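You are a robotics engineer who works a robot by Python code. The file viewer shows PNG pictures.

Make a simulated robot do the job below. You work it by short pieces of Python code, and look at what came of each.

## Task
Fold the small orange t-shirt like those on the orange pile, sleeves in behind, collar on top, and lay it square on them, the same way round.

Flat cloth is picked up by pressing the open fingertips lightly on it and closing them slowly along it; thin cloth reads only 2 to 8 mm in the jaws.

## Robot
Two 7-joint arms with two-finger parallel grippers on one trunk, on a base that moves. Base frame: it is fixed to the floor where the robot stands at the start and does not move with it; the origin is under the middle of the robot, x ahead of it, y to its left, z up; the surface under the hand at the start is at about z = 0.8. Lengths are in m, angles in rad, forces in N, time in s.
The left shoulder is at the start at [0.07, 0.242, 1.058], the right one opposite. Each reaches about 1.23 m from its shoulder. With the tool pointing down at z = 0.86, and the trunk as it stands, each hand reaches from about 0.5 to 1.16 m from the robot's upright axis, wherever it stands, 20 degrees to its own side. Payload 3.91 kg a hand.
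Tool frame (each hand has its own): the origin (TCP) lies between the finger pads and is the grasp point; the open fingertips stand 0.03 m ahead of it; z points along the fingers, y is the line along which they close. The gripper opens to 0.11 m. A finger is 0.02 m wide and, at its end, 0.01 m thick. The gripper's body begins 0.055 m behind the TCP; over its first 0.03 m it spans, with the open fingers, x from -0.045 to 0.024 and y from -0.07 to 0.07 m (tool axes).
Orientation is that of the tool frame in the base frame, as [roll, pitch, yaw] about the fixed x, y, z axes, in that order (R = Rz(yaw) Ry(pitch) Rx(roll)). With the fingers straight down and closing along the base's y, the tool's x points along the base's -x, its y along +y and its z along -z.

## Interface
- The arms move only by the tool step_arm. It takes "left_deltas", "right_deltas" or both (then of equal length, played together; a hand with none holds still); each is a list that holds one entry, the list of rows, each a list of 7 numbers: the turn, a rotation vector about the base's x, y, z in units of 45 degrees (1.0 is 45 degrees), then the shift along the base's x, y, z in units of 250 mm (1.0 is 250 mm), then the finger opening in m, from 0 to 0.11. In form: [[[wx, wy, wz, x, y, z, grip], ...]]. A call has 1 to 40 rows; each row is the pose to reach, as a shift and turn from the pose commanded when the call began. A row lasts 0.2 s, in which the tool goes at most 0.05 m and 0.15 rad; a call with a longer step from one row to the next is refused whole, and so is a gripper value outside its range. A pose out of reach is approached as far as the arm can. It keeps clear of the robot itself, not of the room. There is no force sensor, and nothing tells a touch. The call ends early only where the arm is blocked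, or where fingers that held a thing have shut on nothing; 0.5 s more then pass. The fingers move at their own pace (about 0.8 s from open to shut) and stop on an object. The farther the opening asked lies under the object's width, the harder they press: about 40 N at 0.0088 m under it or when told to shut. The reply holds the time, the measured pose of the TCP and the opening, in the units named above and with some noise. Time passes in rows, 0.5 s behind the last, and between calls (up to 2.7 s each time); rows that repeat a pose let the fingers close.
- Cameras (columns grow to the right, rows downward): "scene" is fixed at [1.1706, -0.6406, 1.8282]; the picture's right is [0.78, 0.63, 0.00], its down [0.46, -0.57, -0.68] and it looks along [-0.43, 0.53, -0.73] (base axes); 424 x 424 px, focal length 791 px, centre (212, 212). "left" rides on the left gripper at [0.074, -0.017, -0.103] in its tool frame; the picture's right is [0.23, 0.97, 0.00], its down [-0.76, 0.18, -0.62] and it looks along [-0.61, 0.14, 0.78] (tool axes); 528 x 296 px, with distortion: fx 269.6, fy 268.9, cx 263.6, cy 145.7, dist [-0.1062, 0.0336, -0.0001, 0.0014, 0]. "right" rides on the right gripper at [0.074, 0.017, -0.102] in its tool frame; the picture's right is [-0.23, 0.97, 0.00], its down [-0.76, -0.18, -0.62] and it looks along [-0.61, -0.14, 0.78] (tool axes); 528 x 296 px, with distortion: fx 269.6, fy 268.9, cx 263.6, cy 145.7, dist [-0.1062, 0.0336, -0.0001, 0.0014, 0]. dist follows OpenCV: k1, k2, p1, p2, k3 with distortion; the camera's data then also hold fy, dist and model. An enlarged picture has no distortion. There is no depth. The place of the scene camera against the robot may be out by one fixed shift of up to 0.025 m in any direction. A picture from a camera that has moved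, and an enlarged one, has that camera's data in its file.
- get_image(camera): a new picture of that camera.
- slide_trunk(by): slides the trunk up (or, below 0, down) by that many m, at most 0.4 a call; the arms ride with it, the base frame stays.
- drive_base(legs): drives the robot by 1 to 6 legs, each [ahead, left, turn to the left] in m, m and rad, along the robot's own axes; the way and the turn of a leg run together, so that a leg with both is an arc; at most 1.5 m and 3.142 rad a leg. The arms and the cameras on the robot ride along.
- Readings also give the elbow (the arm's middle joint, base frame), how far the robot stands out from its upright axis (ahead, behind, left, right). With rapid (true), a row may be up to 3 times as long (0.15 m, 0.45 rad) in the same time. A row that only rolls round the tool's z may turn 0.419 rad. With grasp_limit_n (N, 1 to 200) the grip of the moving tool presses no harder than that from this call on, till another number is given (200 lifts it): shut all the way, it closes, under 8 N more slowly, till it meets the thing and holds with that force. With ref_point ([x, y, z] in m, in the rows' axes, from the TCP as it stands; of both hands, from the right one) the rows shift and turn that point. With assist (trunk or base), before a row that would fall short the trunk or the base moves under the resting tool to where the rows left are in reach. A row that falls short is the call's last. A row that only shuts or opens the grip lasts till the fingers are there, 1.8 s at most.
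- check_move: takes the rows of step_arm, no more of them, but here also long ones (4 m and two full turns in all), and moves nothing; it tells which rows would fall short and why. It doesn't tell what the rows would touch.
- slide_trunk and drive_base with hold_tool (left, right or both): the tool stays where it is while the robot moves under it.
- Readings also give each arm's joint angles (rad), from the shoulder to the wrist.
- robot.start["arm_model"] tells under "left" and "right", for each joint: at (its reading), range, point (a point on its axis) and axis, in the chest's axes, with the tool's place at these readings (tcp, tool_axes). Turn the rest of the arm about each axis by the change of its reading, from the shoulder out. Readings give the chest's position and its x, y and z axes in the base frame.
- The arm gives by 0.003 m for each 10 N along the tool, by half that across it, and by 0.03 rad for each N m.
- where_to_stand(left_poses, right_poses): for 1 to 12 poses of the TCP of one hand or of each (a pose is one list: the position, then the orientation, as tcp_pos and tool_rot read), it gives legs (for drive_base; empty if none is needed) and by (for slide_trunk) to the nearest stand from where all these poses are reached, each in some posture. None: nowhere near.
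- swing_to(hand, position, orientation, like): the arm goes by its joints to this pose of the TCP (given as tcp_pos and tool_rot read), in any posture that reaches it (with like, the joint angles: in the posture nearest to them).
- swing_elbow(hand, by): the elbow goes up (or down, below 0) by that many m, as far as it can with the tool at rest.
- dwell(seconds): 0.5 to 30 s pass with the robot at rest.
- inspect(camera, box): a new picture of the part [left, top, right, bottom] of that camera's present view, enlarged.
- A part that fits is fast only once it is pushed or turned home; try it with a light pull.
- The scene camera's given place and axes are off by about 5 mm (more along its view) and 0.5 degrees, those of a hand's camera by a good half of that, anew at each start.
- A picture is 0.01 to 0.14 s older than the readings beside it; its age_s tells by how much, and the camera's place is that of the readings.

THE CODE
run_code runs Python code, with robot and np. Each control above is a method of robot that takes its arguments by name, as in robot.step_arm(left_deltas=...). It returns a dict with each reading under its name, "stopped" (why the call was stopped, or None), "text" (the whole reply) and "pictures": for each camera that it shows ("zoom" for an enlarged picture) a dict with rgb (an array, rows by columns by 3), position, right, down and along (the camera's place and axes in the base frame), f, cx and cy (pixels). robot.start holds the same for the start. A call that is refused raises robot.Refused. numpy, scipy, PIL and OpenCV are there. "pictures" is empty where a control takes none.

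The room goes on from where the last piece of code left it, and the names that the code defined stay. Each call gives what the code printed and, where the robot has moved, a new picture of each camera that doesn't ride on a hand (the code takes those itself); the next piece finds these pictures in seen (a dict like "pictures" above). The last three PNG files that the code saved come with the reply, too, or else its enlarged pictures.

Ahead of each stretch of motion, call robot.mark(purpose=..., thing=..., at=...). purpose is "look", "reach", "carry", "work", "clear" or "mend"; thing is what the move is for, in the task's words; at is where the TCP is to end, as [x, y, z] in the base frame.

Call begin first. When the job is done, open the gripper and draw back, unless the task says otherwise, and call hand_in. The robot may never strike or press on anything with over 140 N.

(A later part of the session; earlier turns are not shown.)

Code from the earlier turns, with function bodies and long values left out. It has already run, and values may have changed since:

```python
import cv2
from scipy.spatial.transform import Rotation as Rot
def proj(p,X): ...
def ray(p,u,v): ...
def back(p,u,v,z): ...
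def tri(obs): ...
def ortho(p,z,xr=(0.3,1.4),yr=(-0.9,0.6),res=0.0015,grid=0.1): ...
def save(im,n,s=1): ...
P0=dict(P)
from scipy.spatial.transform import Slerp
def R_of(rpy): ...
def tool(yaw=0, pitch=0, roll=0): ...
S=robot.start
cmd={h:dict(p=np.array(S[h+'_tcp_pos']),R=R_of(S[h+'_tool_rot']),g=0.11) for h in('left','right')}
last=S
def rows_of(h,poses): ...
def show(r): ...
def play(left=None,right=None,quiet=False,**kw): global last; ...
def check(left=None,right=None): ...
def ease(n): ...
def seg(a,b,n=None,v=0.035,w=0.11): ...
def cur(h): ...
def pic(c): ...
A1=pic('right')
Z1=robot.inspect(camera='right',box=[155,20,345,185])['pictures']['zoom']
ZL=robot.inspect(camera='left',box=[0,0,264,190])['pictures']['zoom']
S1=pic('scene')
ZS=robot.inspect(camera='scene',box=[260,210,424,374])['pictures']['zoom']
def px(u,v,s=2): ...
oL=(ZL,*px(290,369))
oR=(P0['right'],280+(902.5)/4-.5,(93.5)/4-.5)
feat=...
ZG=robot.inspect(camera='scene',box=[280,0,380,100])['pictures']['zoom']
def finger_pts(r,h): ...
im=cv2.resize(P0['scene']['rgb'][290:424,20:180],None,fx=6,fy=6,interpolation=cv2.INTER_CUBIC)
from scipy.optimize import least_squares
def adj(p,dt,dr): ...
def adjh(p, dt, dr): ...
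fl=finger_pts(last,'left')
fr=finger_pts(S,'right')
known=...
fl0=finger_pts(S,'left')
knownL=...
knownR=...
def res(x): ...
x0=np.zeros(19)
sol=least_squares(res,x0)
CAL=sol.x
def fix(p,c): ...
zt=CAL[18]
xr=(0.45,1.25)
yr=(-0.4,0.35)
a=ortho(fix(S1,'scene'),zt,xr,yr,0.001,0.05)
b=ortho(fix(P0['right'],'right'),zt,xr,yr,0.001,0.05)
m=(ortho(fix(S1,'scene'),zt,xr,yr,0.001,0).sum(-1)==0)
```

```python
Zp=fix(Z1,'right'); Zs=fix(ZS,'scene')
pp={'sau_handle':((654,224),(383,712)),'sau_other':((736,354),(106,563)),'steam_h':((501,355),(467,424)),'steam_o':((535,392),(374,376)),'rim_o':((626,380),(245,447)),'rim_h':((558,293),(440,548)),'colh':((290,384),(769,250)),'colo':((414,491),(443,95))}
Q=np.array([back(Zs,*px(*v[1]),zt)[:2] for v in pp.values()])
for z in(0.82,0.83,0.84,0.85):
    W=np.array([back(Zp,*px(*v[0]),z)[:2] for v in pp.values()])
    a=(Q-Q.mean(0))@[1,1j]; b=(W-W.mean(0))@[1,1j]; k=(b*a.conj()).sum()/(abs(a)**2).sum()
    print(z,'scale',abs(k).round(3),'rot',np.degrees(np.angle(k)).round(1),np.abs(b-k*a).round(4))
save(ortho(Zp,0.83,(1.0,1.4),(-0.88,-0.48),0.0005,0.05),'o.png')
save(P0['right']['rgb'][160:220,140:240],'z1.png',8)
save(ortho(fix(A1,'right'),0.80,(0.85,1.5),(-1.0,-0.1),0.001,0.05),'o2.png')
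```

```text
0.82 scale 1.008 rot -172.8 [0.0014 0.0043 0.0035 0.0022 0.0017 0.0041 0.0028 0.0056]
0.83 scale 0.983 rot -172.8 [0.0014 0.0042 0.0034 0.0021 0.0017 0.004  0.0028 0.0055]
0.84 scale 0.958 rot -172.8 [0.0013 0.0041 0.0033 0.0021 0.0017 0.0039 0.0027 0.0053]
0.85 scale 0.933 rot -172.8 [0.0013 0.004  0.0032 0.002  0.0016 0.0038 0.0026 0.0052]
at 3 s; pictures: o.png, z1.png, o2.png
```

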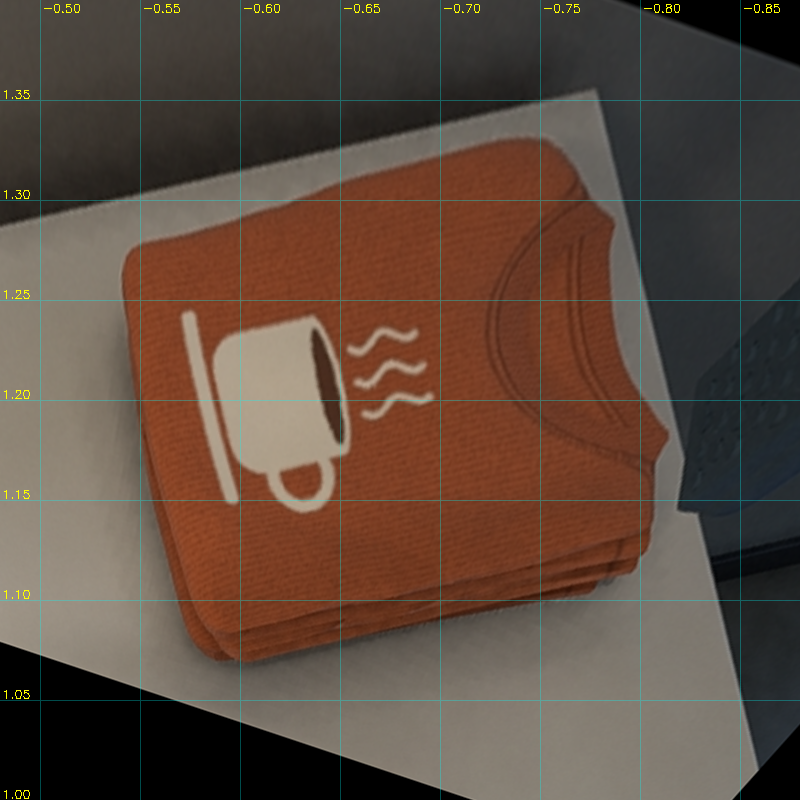

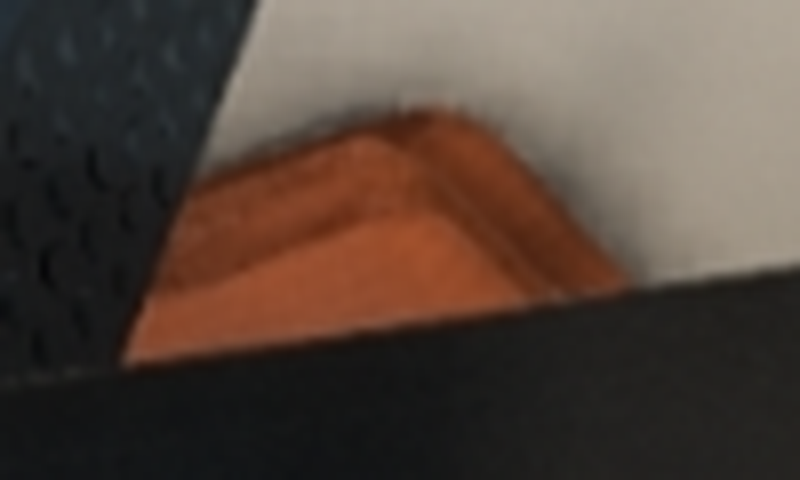

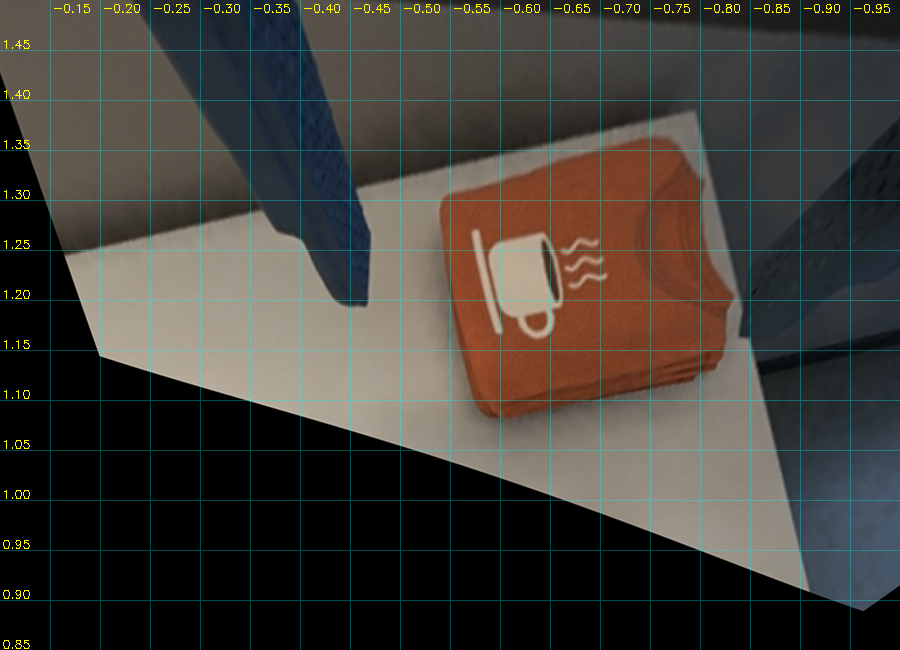

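```python
ZT=0.800
O=np.array([0.8765,-0.301]); ang=np.radians(95.0); Vv=np.array([np.cos(ang),np.sin(ang)]); Uu=np.array([np.sin(ang),-np.cos(ang)])
def sp(u,v): return O+u*Uu+v*Vv
def tcp(tip,R): return np.array(tip,float)-R.apply([0,0,0.03])
def lean(R,dirdeg,a):  # lean fingers toward horizontal direction dirdeg by a degrees
    d=np.radians(dirdeg); ax=np.array([np.sin(d),-np.cos(d),0]); return Rot.from_rotvec(ax*np.radians(a))*R
def pose(xy,z,R,g): return (tcp([xy[0],xy[1],z],R),R,g)
RL=tool(yaw=95); RR=tool(yaw=-85)
print(lean(RL,5,45).apply([0,0,1]))
def way(xy,R,dy):
    sh=Vv*dy
    return [pose(xy,0.88,R,.04),pose(xy,0.80,R,.04),pose(xy+0.05*Uu+sh*.3,1.0,lean(R,5,20),0),pose(xy+0.11*Uu+sh,1.22,lean(R,5,45),0),pose(xy-0.1*Uu+sh,1.0,lean(R,5,45),0),pose(xy-0.3*Uu+sh,0.81,lean(R,5,45),0)]
print(check(left=way(sp(.1,.452),RL,0.05),right=way(sp(.1,.02),RR,0.05)))
# kinematic model
AM=robot.start['arm_model']
def fk(h,q,r=None):
    r=r or last; m=AM[h]; R=np.eye(3); t=np.zeros(3); pts=[]
    for i in range(7):
        a=np.array(m['axis'][i]);a=a/np.linalg.norm(a);p=np.array(m['point'][i]); pts.append(R@p+t)
        Ri=Rot.from_rotvec(a*(q[i]-m['at'][i])).as_matrix(); t=t+R@(p-Ri@p); R=R@Ri
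    C=np.array(r['chest axes']).T; c=np.array(r['chest position'])
    return c+C@(R@np.array(m['tcp'])+t), C@R@np.array(m['tool_axes']).T, np.array([c+C@p for p in pts])
def ik(h,p,R,q0,r=None,w=0.01):
    lo,hi=np.array(AM[h]['range']).T; q0=np.clip(q0,lo+.031,hi-.031)
    def f(q):
        P_,M,_=fk(h,q,r); return np.r_[(P_-p)*3,(Rot.from_matrix(M)*R.inv()).as_rotvec(),w*(q-q0)]
    s=least_squares(f,q0,bounds=(lo+.03,hi-.03)); return s.x,np.linalg.norm(s.fun[:6])
for h,xy,R in(('left',sp(.1,.452),RL),('right',sp(.1,.02),RR)):
    q=np.array(last[h+'_joint angles']); print(h,fk(h,q)[0].round(3),last[h+'_tcp_pos'])
    for p,Rr,g in way(xy,R,.05):
        q,e=ik(h,p,Rr,q); print(p.round(3),q.round(2),round(e,4),fk(h,q)[2][3].round(2))
# dark line behind the pile
for u,v in((2,402),(150,310),(303,210)):
    print([back(fix(A1,'right'),*px(u,v),z).round(2) for z in (0,0.1)])
```

```text
[ 0.70441603  0.06162842 -0.70710678]
every row is in reach
left [0.641 0.263 1.1  ] [0.6507, 0.2633, 1.0941]
[0.937 0.158 0.91 ] [ 1.81  0.5  -1.9   1.31 -1.31  1.43 -0.73] 0.0002 [0.55 0.47 1.16]
[0.937 0.158 0.83 ] [ 1.73  0.5  -1.93  1.31 -1.36  1.34 -0.72] 0.0 [0.56 0.47 1.12]
[0.975 0.176 1.028] [ 1.94  0.54 -1.89  1.36 -1.51  1.29 -0.68] 0.0 [0.52 0.49 1.22]
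[1.021 0.216 1.241] [ 2.11  0.55 -1.86  1.29 -1.72  1.16 -0.7 ] 0.0 [0.49 0.5  1.29]
[0.812 0.197 1.021] [ 2.02  0.83 -1.93  2.02 -2.09  1.22 -0.16] 0.0002 [0.43 0.62 1.22]
[0.612 0.18  0.831] [ 1.78  0.89 -2.04  2.45 -2.52  1.41  0.26] 0.0001 [0.43 0.64 1.12]
right [ 0.978 -0.59   1.139] [0.9883, -0.5901, 1.1297]
[ 0.974 -0.272  0.91 ] [ 1.62  0.6  -1.57  1.18 -1.55  1.61 -1.07] 0.0003 [ 0.54 -0.52  1.08]
[ 0.974 -0.272  0.83 ] [ 1.54  0.6  -1.59  1.18 -1.58  1.53 -1.07] 0.0 [ 0.54 -0.52  1.04]
[ 1.013 -0.254  1.028] [ 1.71  0.61 -1.52  1.24 -1.69  1.44 -1.02] 0.0 [ 0.53 -0.52  1.12]
[ 1.058 -0.215  1.241] [ 1.87  0.53 -1.45  1.16 -1.86  1.25 -1.  ] 0.0 [ 0.53 -0.49  1.2 ]
[ 0.849 -0.233  1.021] [ 1.68  0.92 -1.51  1.94 -2.11  1.23 -0.55] 0.0001 [ 0.43 -0.65  1.1 ]
[ 0.65  -0.251  0.831] [ 1.43  1.15 -1.64  2.38 -2.52  1.22 -0.23] 0.0001 [ 0.32 -0.72  1.02]
[array([ 2.  , -3.31,  0.  ]), array([ 1.91, -3.09,  0.1 ])]
[array([ 1.76, -2.19,  0.  ]), array([ 1.69, -2.05,  0.1 ])]
[array([ 1.58, -1.42,  0.  ]), array([ 1.53, -1.35,  0.1 ])]
at 3 s; pictures: scene
```

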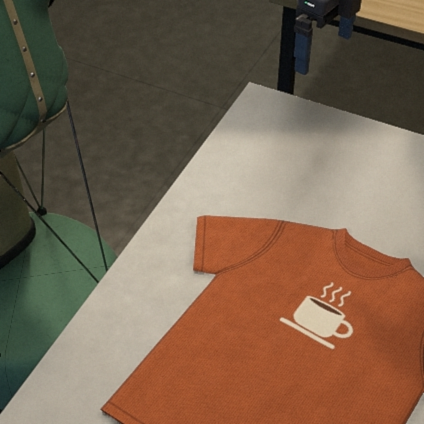

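```python
from scipy.interpolate import PchipInterpolator
def curve(pts,ts,n,es=True):
    # pts: list of (p,R,g); ts: parameter values; smooth monotone interpolation
    R0=pts[0][1]; rv=[np.zeros(3)]
    ts=np.array(ts,float); s=(ease(n) if es else np.arange(1,n+1)/n)*ts[-1]; s[-1]=ts[-1]
    Pp=PchipInterpolator(ts,np.array([p[0] for p in pts]))(s)
    G=np.interp(s,ts,[p[2] for p in pts])
    Rs=Slerp(ts,Rot.from_quat([p[1].as_quat() for p in pts]))(s)
    return [(Pp[i],Rs[i],float(G[i])) for i in range(n)]
def steps(h,path):
    c=[cur(h)]+list(path)
    return round(max(np.linalg.norm(a[0]-b[0]) for a,b in zip(c,c[1:])),3),round(max((a[1]*b[1].inv()).magnitude() for a,b in zip(c,c[1:])),3)
gL=sp(.1,.452); gR=sp(.1,.02); G0=0.045
pl=curve([cur('left'),pose(gL+[-0.02,0.005],0.89,tool(yaw=85),0.05),pose(gL,0.825,RL,G0)],[0,.8,1],18)
pr=curve([cur('right'),pose(gR+[0,-0.02],0.89,tool(yaw=-77),0.05),pose(gR,0.825,RR,G0)],[0,.8,1],18)
print(steps('left',pl),steps('right',pr)); c=check(pl,pr); print(c)
if 'every row' in c:
    robot.mark(purpose="reach",thing="small orange t-shirt, shoulder and hem on the far fold line",at=list(map(float,pl[-1][0])))
    play(pl,pr)
    L=pic('left');Rr=pic('right')
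    save(np.vstack([L['rgb'],Rr['rgb']]),'h.png',2)
    xr=(0.85,1.1)
    save(np.hstack([ortho(fix(L,'left'),.802,xr,(0.08,0.3),0.0005,0.05),ortho(fix(Rr,'right'),.802,xr,(-0.42,-0.2),0.0005,0.05)]),'o.png')
```

```text
(np.float64(0.03), 0.132) (np.float64(0.033), 0.112)
every row is in reach
left [0.9354 0.1583 0.8564] [-3.14   0.004 -1.483] g 0.0448 err [-0.0013  0.0003  0.0014] q [1.785, 0.517, -1.929, 1.358, -1.344, 1.363, -0.698] elb [0.549, 0.479, 1.149]
right [ 0.9743 -0.2719  0.8554] [3.138 0.    1.661] g 0.045 err [-0.0001  0.0005  0.0004] q [1.571, 0.621, -1.571, 1.234, -1.58, 1.559, -1.049] elb [0.531, -0.528, 1.058]
t 8.1 stopped None base [0.0004, 0.0012, 0.0] chest [0.0128, -0.0006, 1.0568]
at 8 s; pictures: scene, h.png, o.png
```

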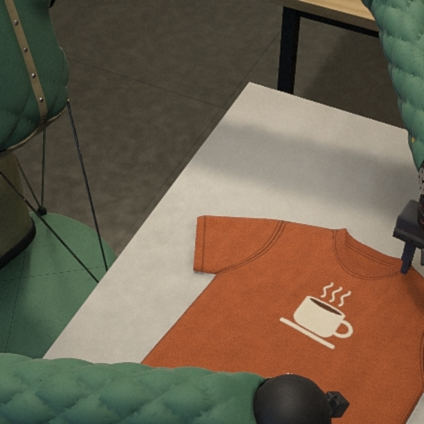

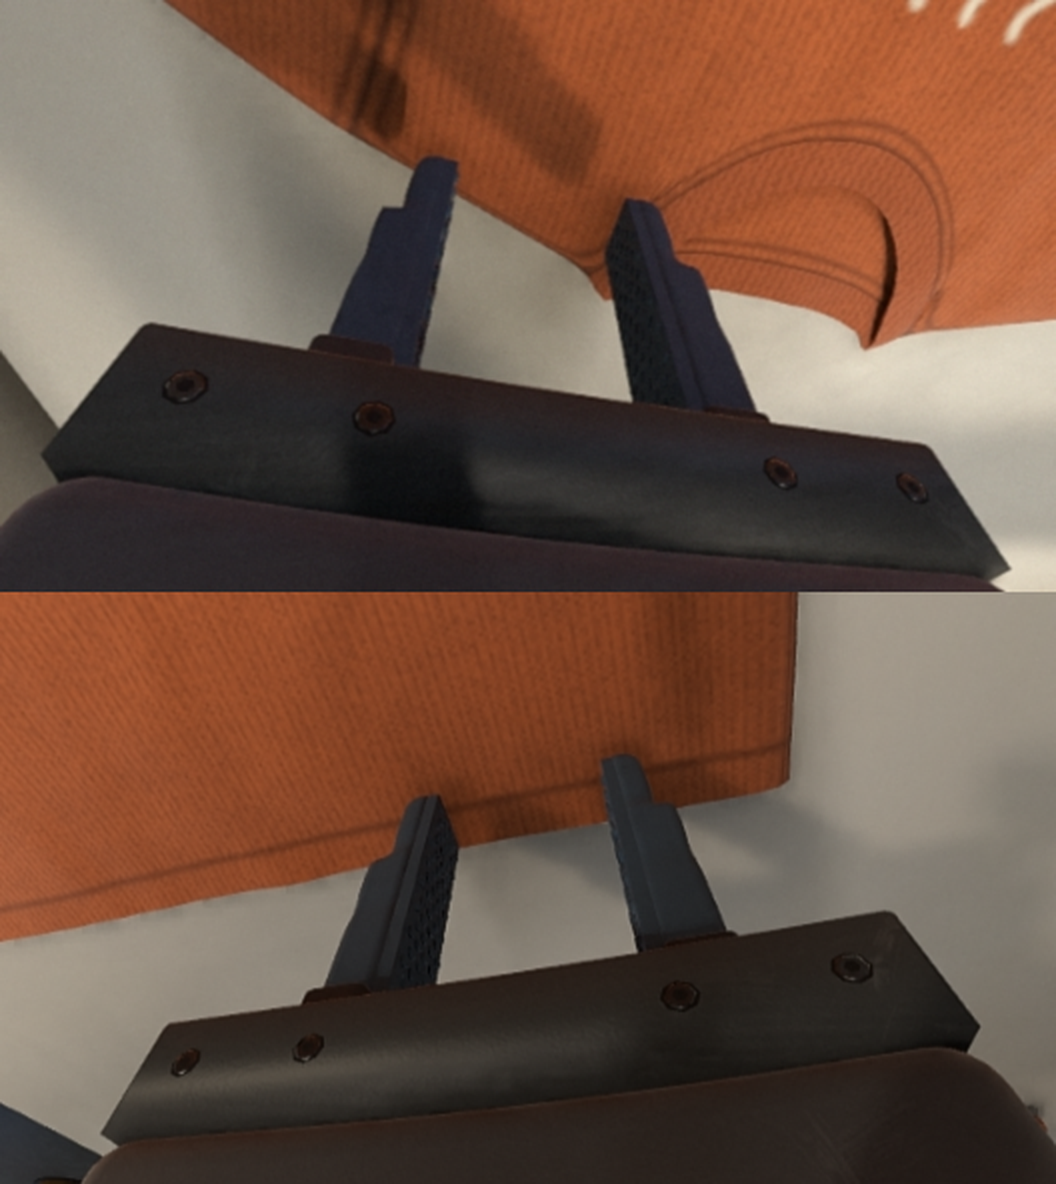

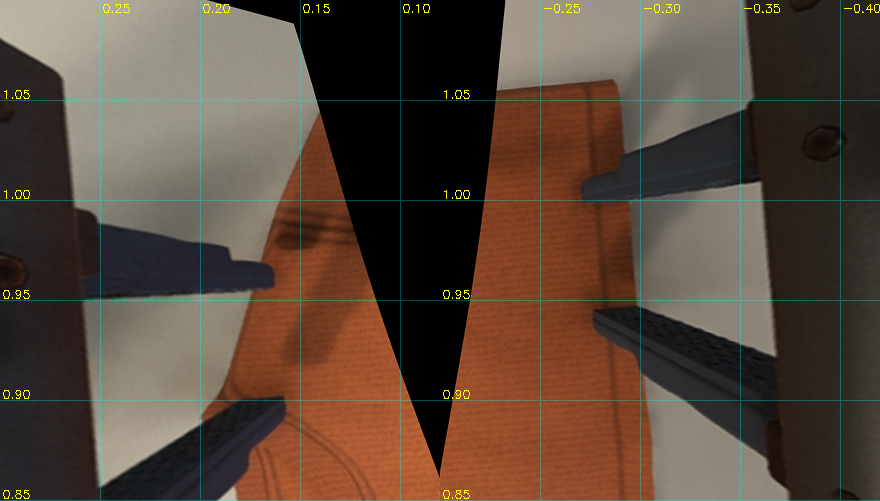

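```python
print(tri([(fix(L,'left'),*px(605,299)),(fix(ZL,'left'),*px(670,432)),(fix(ZS,'scene'),*px(769,250))]))
print(tri([(fix(L,'left'),*px(867,348)),(fix(ZL,'left'),*px(670,265)),(fix(ZS,'scene'),*px(443,95))]))
print(tri([(fix(Rr,'right'),*px(789,782-592)),(fix(P0['right'],'right'),*px(676,277))]))
def avg(n=8):
    rs=[robot.get_image(camera='scene') for _ in range(n)]
    return rs
def down(zl,zr,n=3):
    a=cur('left');b=cur('right')
    ta=(a[0]+[0,0,zl-(a[0]+a[1].apply([0,0,.03]))[2]],a[1],a[2]); tb=(b[0]+[0,0,zr-(b[0]+b[1].apply([0,0,.03]))[2]],b[1],b[2])
    return play(seg(a,ta,n),seg(b,tb,n))
r=down(0.7985,0.7995,4)
L=pic('left');Rr=pic('right')
save(np.vstack([L['rgb'],Rr['rgb']]),'h.png',2)
```

```text
(array([0.89142445, 0.20190816, 0.80120368]), [array([-1.2,  1.7]), array([-0.3, -0.2]), array([-1.2,  1.1])])
(array([0.77581153, 0.19179713, 0.80170373]), [array([-1.4,  1.8]), array([-0.9, -0.5]), array([-0.8,  1.1])])
(array([ 1.05912565, -0.28621462,  0.80139275]), [array([-2.6, -1.3]), array([-0.2,  1. ])])
left [0.9355 0.158  0.8321] [-3.138  0.004 -1.483] g 0.0446 err [-0.0012  0.      0.0036] q [1.766, 0.51, -1.95, 1.353, -1.349, 1.33, -0.698] elb [0.5521, 0.476, 1.14]
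right [ 0.9741 -0.2718  0.8325] [3.136 0.    1.661] g 0.045 err [-0.0003  0.0006  0.003 ] q [1.546, 0.621, -1.576, 1.23, -1.592, 1.532, -1.051] elb [0.531, -0.527, 1.047]
t 9.3 stopped None base [0.0004, 0.0012, 0.0] chest [0.0119, -0.0006, 1.0576]
at 9 s; pictures: scene, h.png
```

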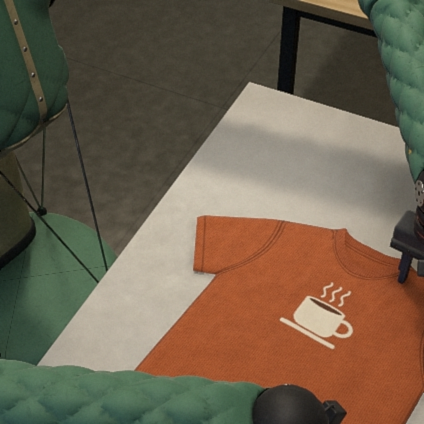

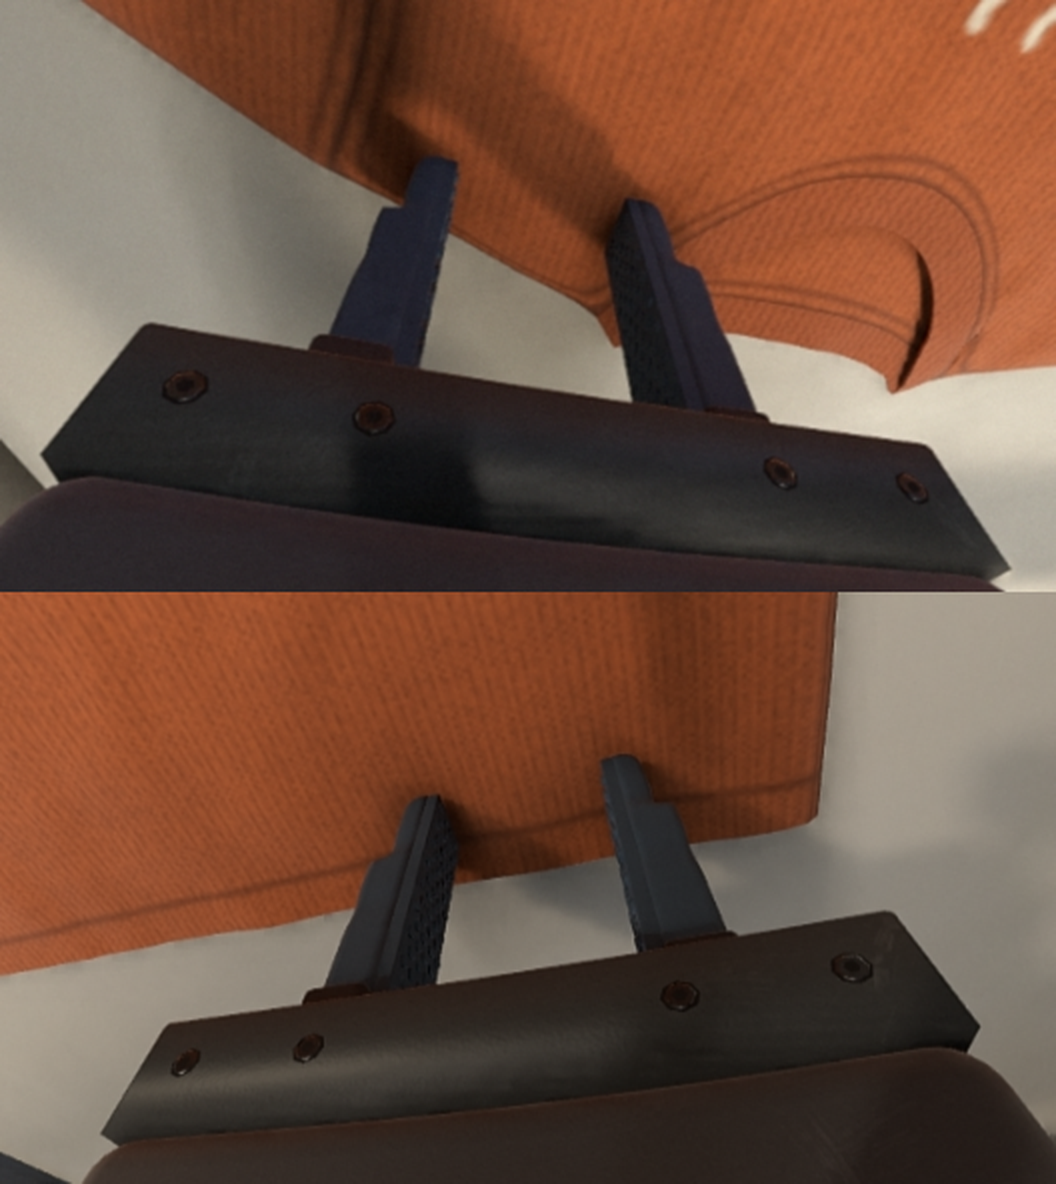

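```python
robot.mark(purpose="work",thing="small orange t-shirt: pinch the far fold line",at=list(map(float,cmd['left']['p'])))
gs=[0.039,0.033,0.027,0.021,0.015,0.0]
a=cur('left');b=cur('right')
r=play([(a[0],a[1],g) for g in gs],[(b[0],b[1],g) for g in gs])
L=pic('left');Rr=pic('right')
save(np.vstack([L['rgb'],Rr['rgb']]),'h.png',2)
def zoomh(c,box=[180,40,350,170]): return robot.inspect(camera=c,box=box)['pictures']['zoom']
save(np.vstack([zoomh('left')['rgb'],zoomh('right')['rgb']]),'z.png',2)
```

```text
left [0.9363 0.158  0.8322] [ 3.136  0.    -1.484] g 0.0031 err [-0.0004  0.      0.0037] q [1.765, 0.508, -1.946, 1.344, -1.34, 1.335, -0.705] elb [0.553, 0.475, 1.139]
right [ 0.9744 -0.2716  0.8326] [3.129e+00 2.000e-03 1.662e+00] g 0.0031 err [0.     0.0008 0.0031] q [1.546, 0.621, -1.576, 1.234, -1.597, 1.527, -1.049] elb [0.531, -0.527, 1.047]
t 11.7 stopped None base [0.0004, 0.0012, 0.0] chest [0.0117, -0.0006, 1.0574]
at 12 s; pictures: scene, h.png, z.png
```

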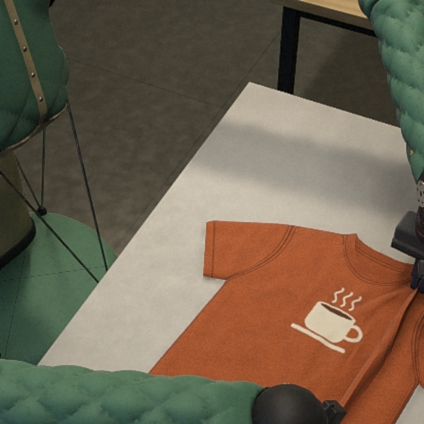

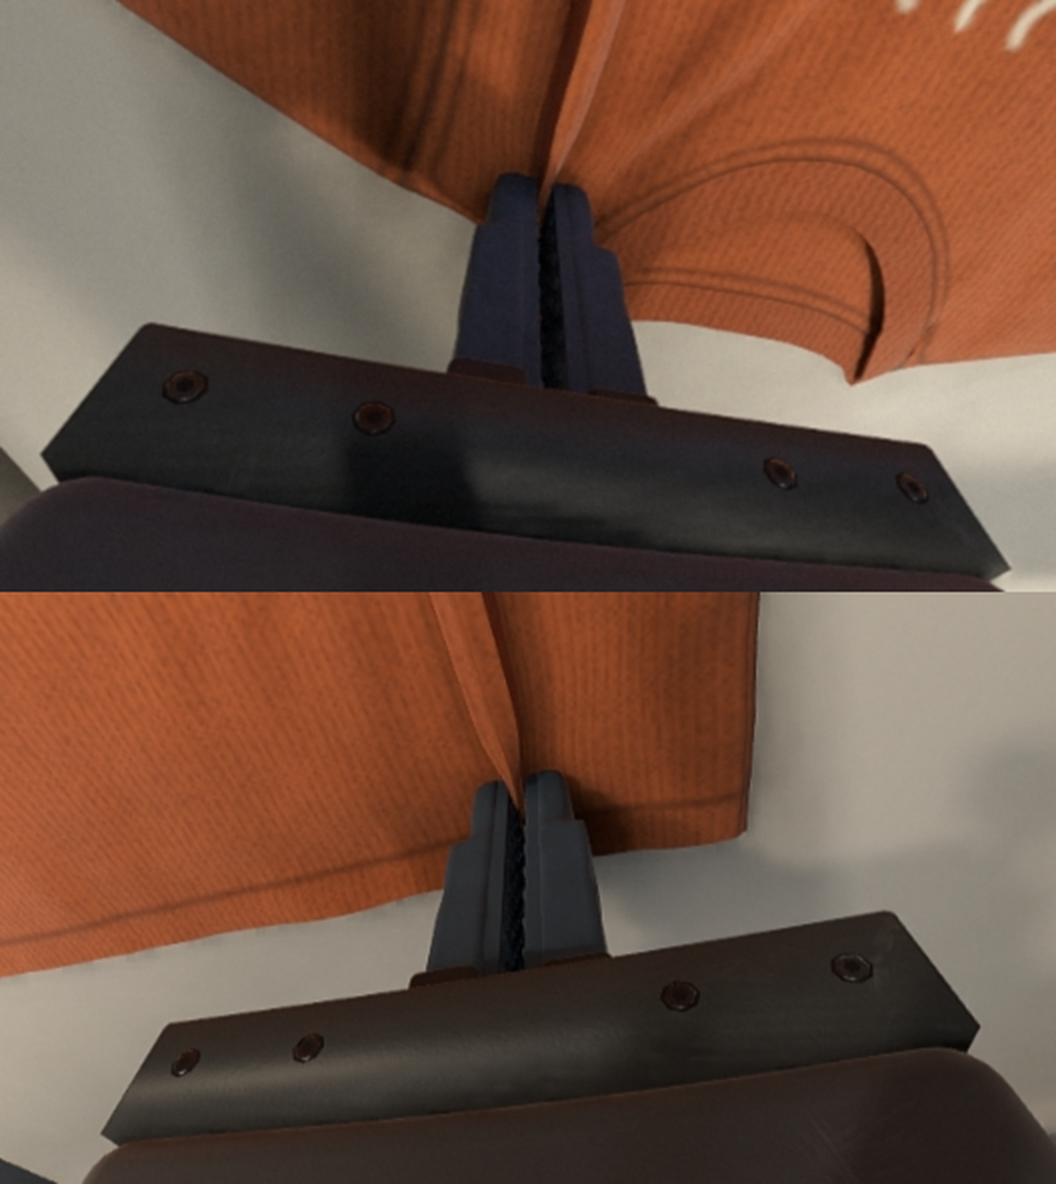

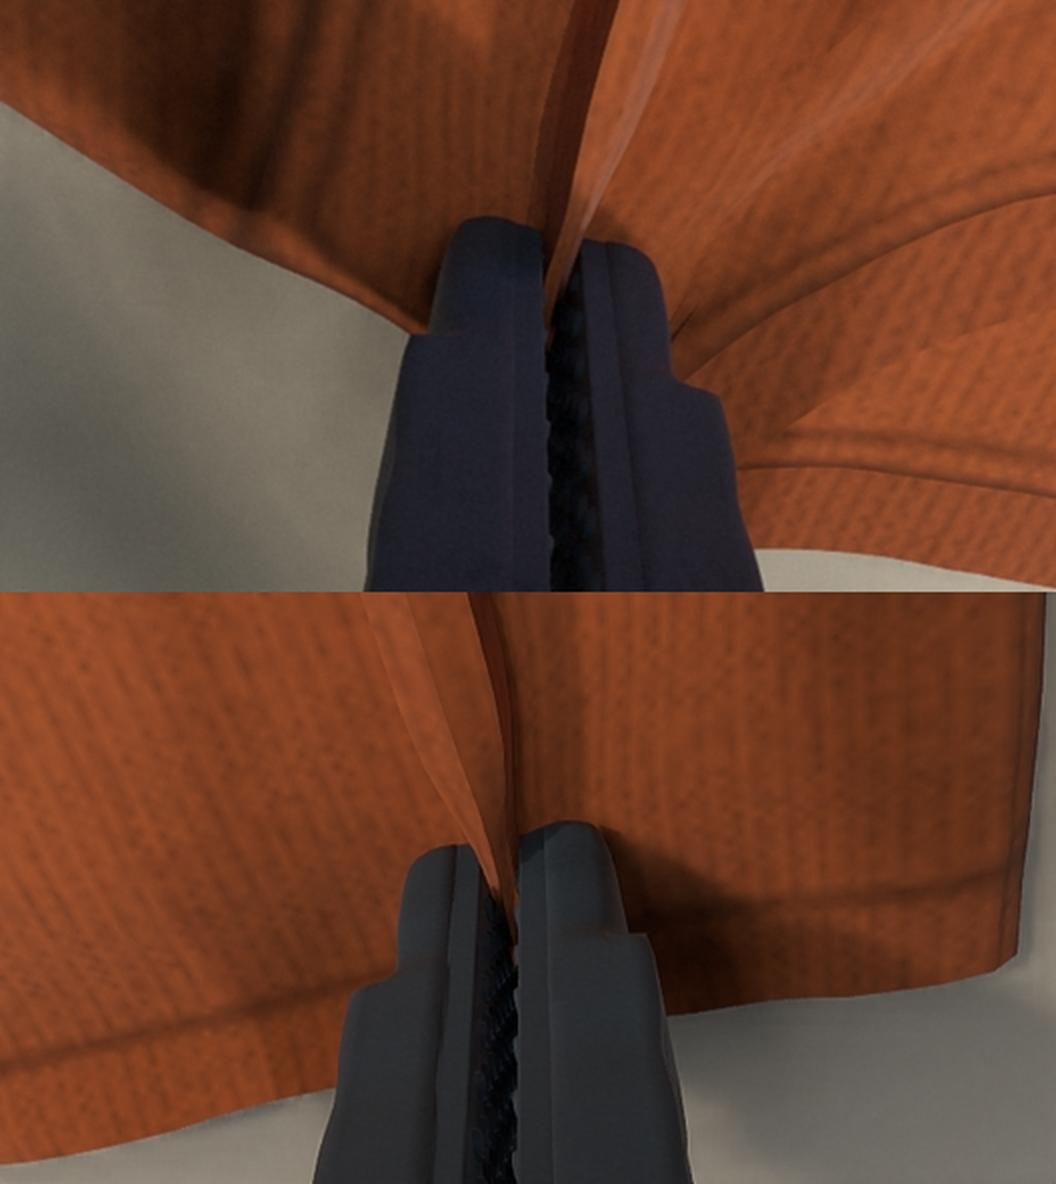

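```python
def both(spec,ts,n,es=True):
    out=[]
    for h,xy,R in(('left',gL,RL),('right',gR,RR)):
        pts=[cur(h)]+[pose(xy+du*Uu+dv*Vv,z,lean(R,5,a),g) for du,dv,z,a,g in spec]
        out.append(curve(pts,ts,n,es))
    return out
pl,pr=both([(0.005,0.003,0.87,3,0),(0.05,0.03,1.05,25,0),(0.10,0.06,1.19,40,0)],[0,.2,.62,1],18)
print(steps('left',pl),steps('right',pr)); c=check(pl,pr); print(c)
if 'every row' in c:
    robot.mark(purpose="work",thing="small orange t-shirt: turn it face down and fold the first side behind",at=list(map(float,pl[-1][0])))
    play(pl,pr)
    L=pic('left');Rr=pic('right')
    save(np.vstack([L['rgb'],Rr['rgb']]),'h.png',2)
    save(pic('scene')['rgb'],'s.png',2)
```

```text
(np.float64(0.032), 0.065) (np.float64(0.032), 0.065)
every row is in reach
left [1.0109 0.2252 1.214 ] [-2.442e+00  2.000e-03 -1.482e+00] g 0.0031 err [-0.001   0.0004  0.001 ] q [2.121, 0.583, -1.873, 1.337, -1.662, 1.204, -0.703] elb [0.477, 0.511, 1.294]
right [ 1.05   -0.2049  1.2136] [2.436 0.003 1.658] g 0.0031 err [0.0004 0.0007 0.0006] q [1.859, 0.545, -1.447, 1.21, -1.834, 1.318, -0.972] elb [0.53, -0.491, 1.199]
t 16.4 stopped None base [0.0004, 0.0012, 0.0] chest [0.0123, 0.0001, 1.0564]
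at 17 s; pictures: scene, h.png, s.png
```

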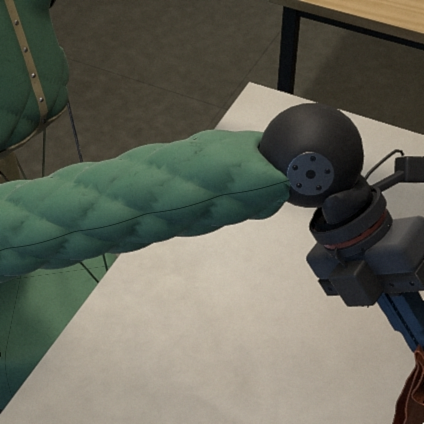

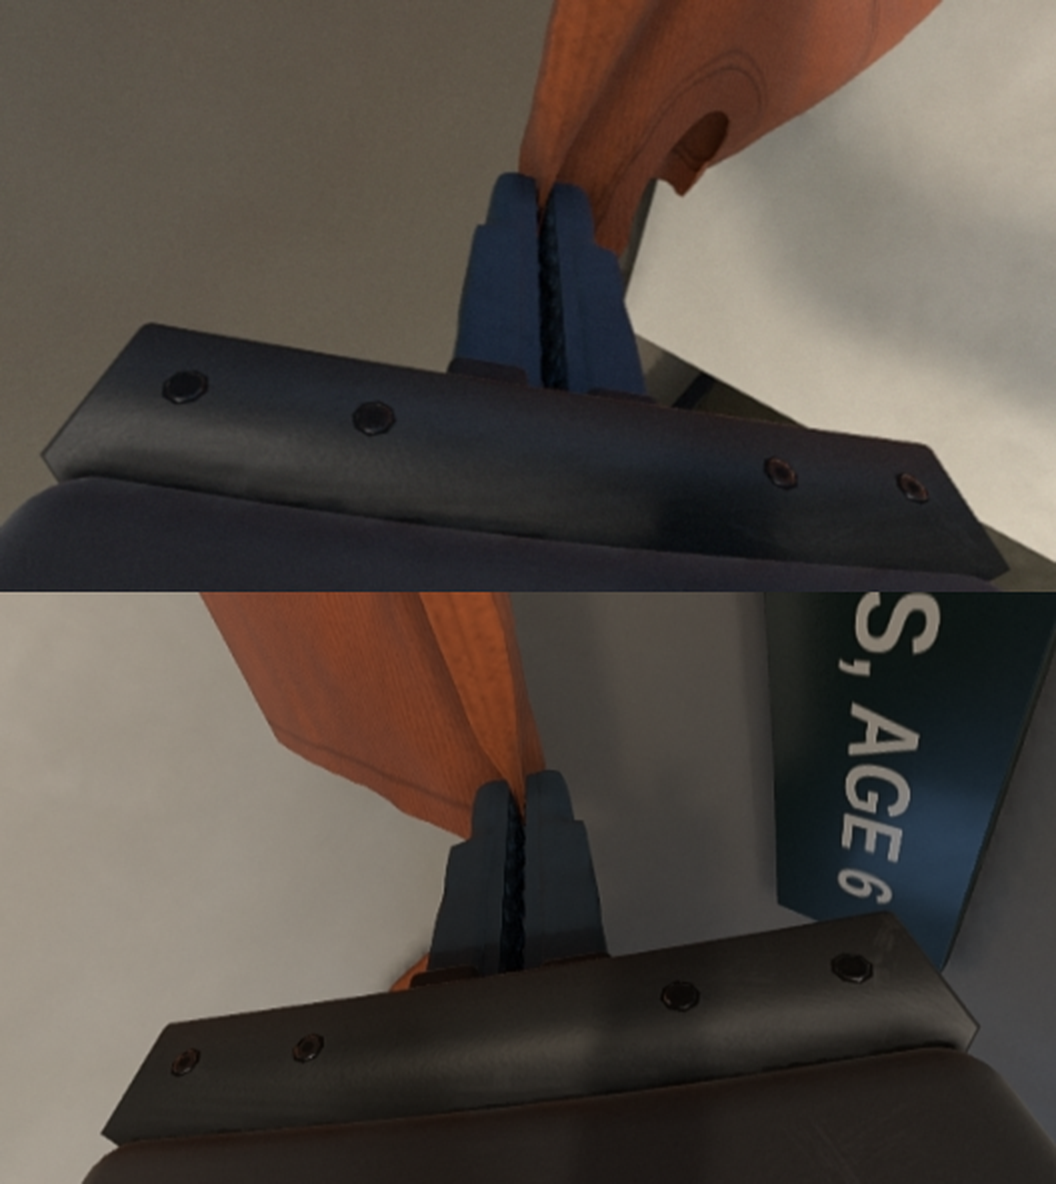

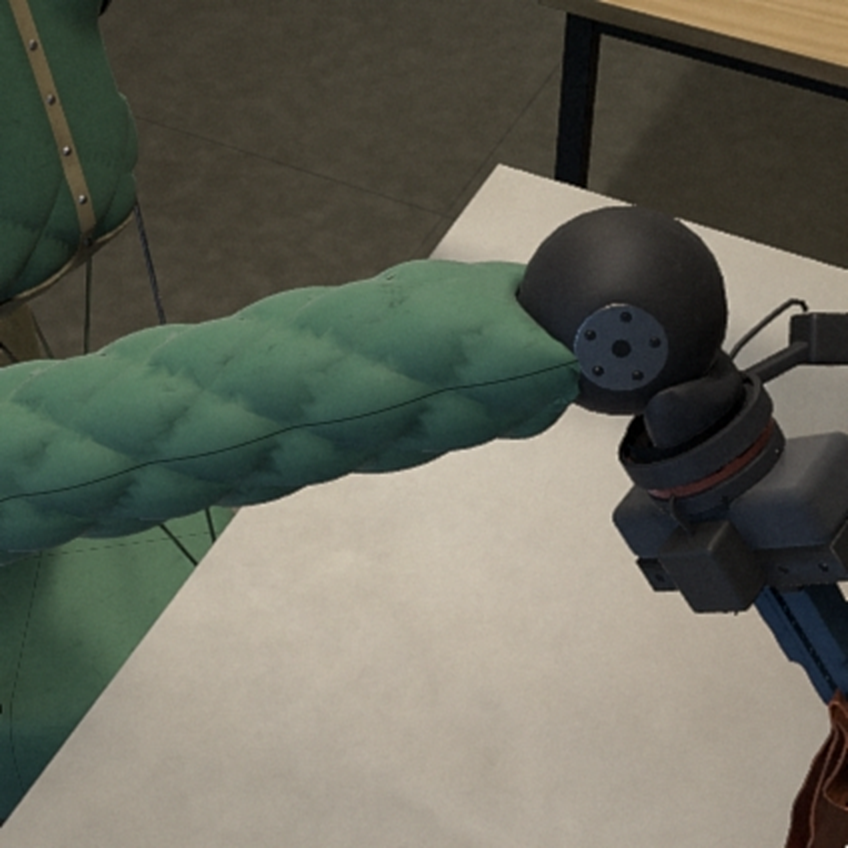

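```python
pl,pr=both([(0.075,0.06,1.152,41,0),(-0.10,0.06,0.992,44,0),(-0.275,0.06,0.83,45,0),(-0.30,0.06,0.813,45,0)],[0,.08,.51,.94,1],24)
print(steps('left',pl),steps('right',pr)); c=check(pl,pr); print(c)
if 'every row' in c:
    robot.mark(purpose="work",thing="small orange t-shirt: lay it face down, first side folded behind",at=list(map(float,pl[-1][0])))
    play(pl,pr)
    L=pic('left');Rr=pic('right');Sc=pic('scene')
    save(np.vstack([L['rgb'],Rr['rgb']]),'h.png',2)
    save(Sc['rgb'],'s.png',2)
    save(ortho(fix(Sc,'scene'),.803,(0.45,1.15),(-0.35,0.35),0.001,0.05),'o.png')
```

```text
(np.float64(0.03), 0.007) (np.float64(0.03), 0.007)
every row is in reach
left [0.6105 0.1899 0.8357] [-2.36   0.003 -1.485] g 0.0031 err [-0.001   0.0001  0.0015] q [1.894, 0.892, -2.147, 2.473, -2.51, 1.367, 0.298] elb [0.422, 0.644, 1.153]
right [ 0.6488 -0.2405  0.8343] [ 2.354e+00 -2.000e-03  1.656e+00] g 0.0031 err [-0.0004  0.0001  0.0001] q [1.452, 1.134, -1.649, 2.405, -2.52, 1.243, -0.206] elb [0.33, -0.717, 1.023]
t 22.9 stopped None base [0.0004, 0.0012, 0.0] chest [0.0081, -0.0006, 1.0563]
at 23 s; pictures: scene, h.png, s.png, o.png
```

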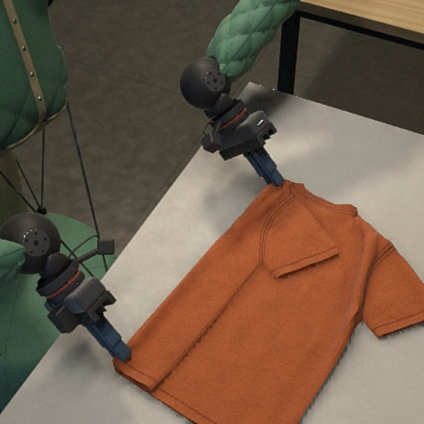

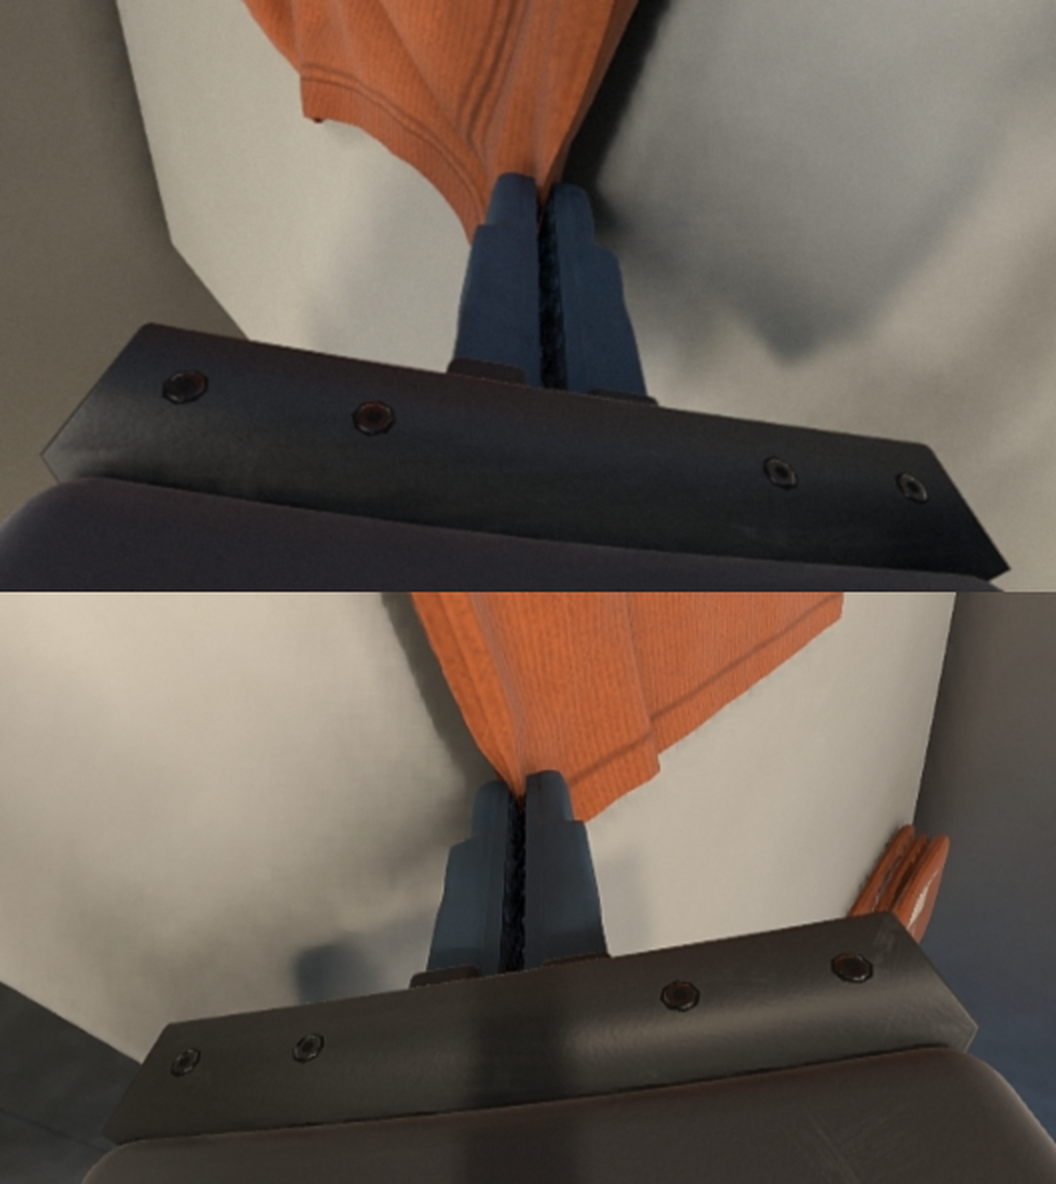

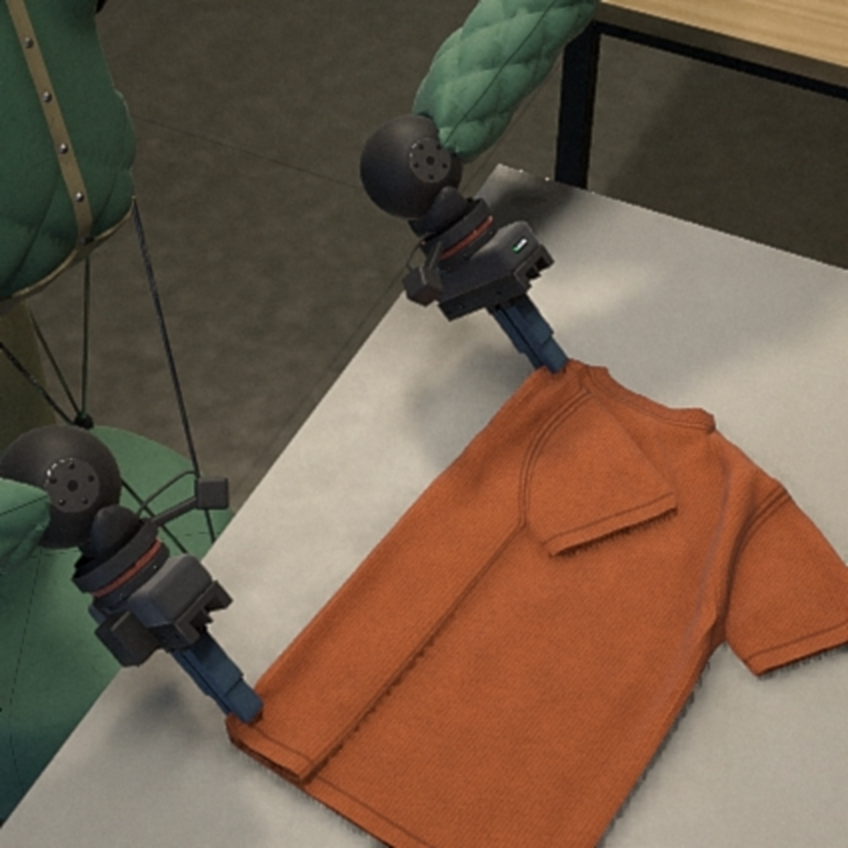

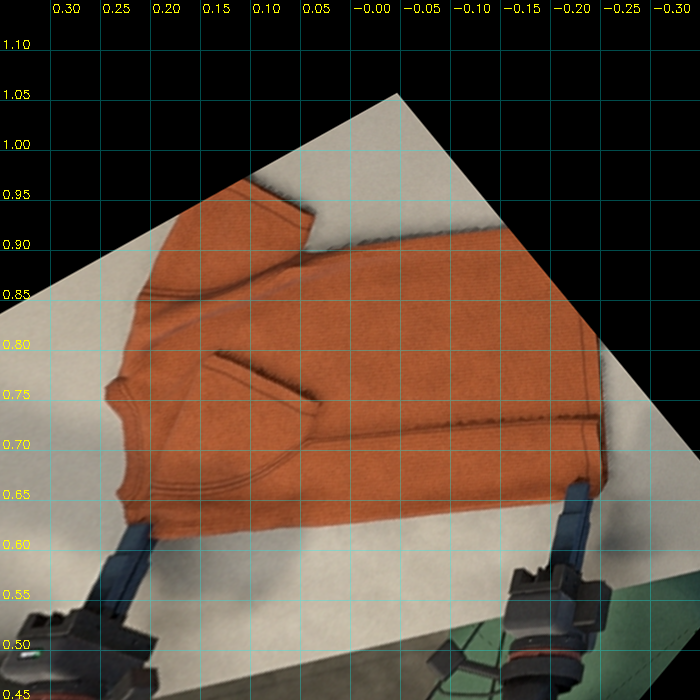

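```python
O2=np.array([0.7535,-0.251])
def sp2(u,v): return O2+u*Uu+v*Vv
tL=sp2(0.24,0.372); tR=sp2(0.159,0.02)
rl,rr=both([(-0.302,0.06,0.817,45,0.018),(-0.318,0.06,0.836,39,0.032),(-0.322,0.06,0.87,28,0.032)],[0,.35,.7,1],6,es=False)
rl[0]=(rl[0][0],rl[0][1],0.014); rr[0]=(rr[0][0],rr[0][1],0.014)
c=check(rl,rr); print(c)
if 'every row' in c:
    robot.mark(purpose="clear",thing="small orange t-shirt, first fold",at=list(map(float,rl[-1][0])))
    play(rl,rr)
    Sc=pic('scene'); save(ortho(fix(Sc,'scene'),.803,(0.45,1.15),(-0.35,0.35),0.001,0.05),'o0.png')
    pl=curve([cur('left'),pose(sp2(0.05,0.41),0.905,lean(RL,5,10),0.032),pose(tL-0.015*Uu,0.87,RL,0.032),pose(tL,0.835,RL,0.032)],[0,.4,.85,1],13)
    pr=curve([cur('right'),pose(sp2(0.02,0.02),0.90,lean(RR,5,10),0.032),pose(tR-0.015*Uu,0.87,RR,0.032),pose(tR,0.835,RR,0.032)],[0,.4,.85,1],13)
    print(steps('left',pl),steps('right',pr)); c=check(pl,pr); print(c)
    if 'every row' in c:
        robot.mark(purpose="reach",thing="small orange t-shirt, far sleeve tip and far hem corner",at=list(map(float,pl[-1][0])))
        play(pl,pr)
        L=pic('left');Rr=pic('right');Sc=pic('scene')
        save(np.vstack([L['rgb'],Rr['rgb']]),'h.png',2)
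        xr=(0.8,1.1)
        save(np.hstack([ortho(fix(L,'left'),.802,xr,(0.05,0.3),0.0005,0.05),ortho(fix(Rr,'right'),.802,xr,(-0.35,-0.15),0.0005,0.05)]),'o.png')
```

```text
every row is in reach
left [0.595  0.1891 0.8978] [-2.651e+00 -2.000e-03 -1.485e+00] g 0.0304 err [-0.0017  0.0006  0.0013] q [2.035, 0.923, -2.054, 2.433, -1.984, 1.304, 0.086] elb [0.393, 0.654, 1.201]
right [ 0.6342 -0.2416  0.897 ] [2.648 0.005 1.656] g 0.0311 err [-0.0001  0.0003  0.0005] q [1.607, 1.108, -1.587, 2.36, -2.014, 1.384, -0.363] elb [0.344, -0.71, 1.068]
t 24.6 stopped None base [0.0003, 0.0012, 0.0] chest [0.0079, -0.0003, 1.0575]
(np.float64(0.048), 0.072) (np.float64(0.033), 0.072)
every row is in reach
left [0.9589 0.1406 0.866 ] [-3.142e+00  2.000e-03 -1.484e+00] g 0.0304 err [-0.0013  0.0001  0.001 ] q [1.787, 0.457, -1.934, 1.269, -1.311, 1.374, -0.731] elb [0.562, 0.45, 1.153]
right [ 0.9102 -0.2173  0.865 ] [ 3.133e+00 -2.000e-03  1.660e+00] g 0.0311 err [ 0.     -0.0001  0.    ] q [1.595, 0.663, -1.593, 1.456, -1.564, 1.552, -0.867] elb [0.519, -0.546, 1.068]
t 27.8 stopped None base [0.0004, 0.0012, 0.0] chest [0.0126, -0.0008, 1.0569]
at 28 s; pictures: scene, o0.png, h.png, o.png
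```

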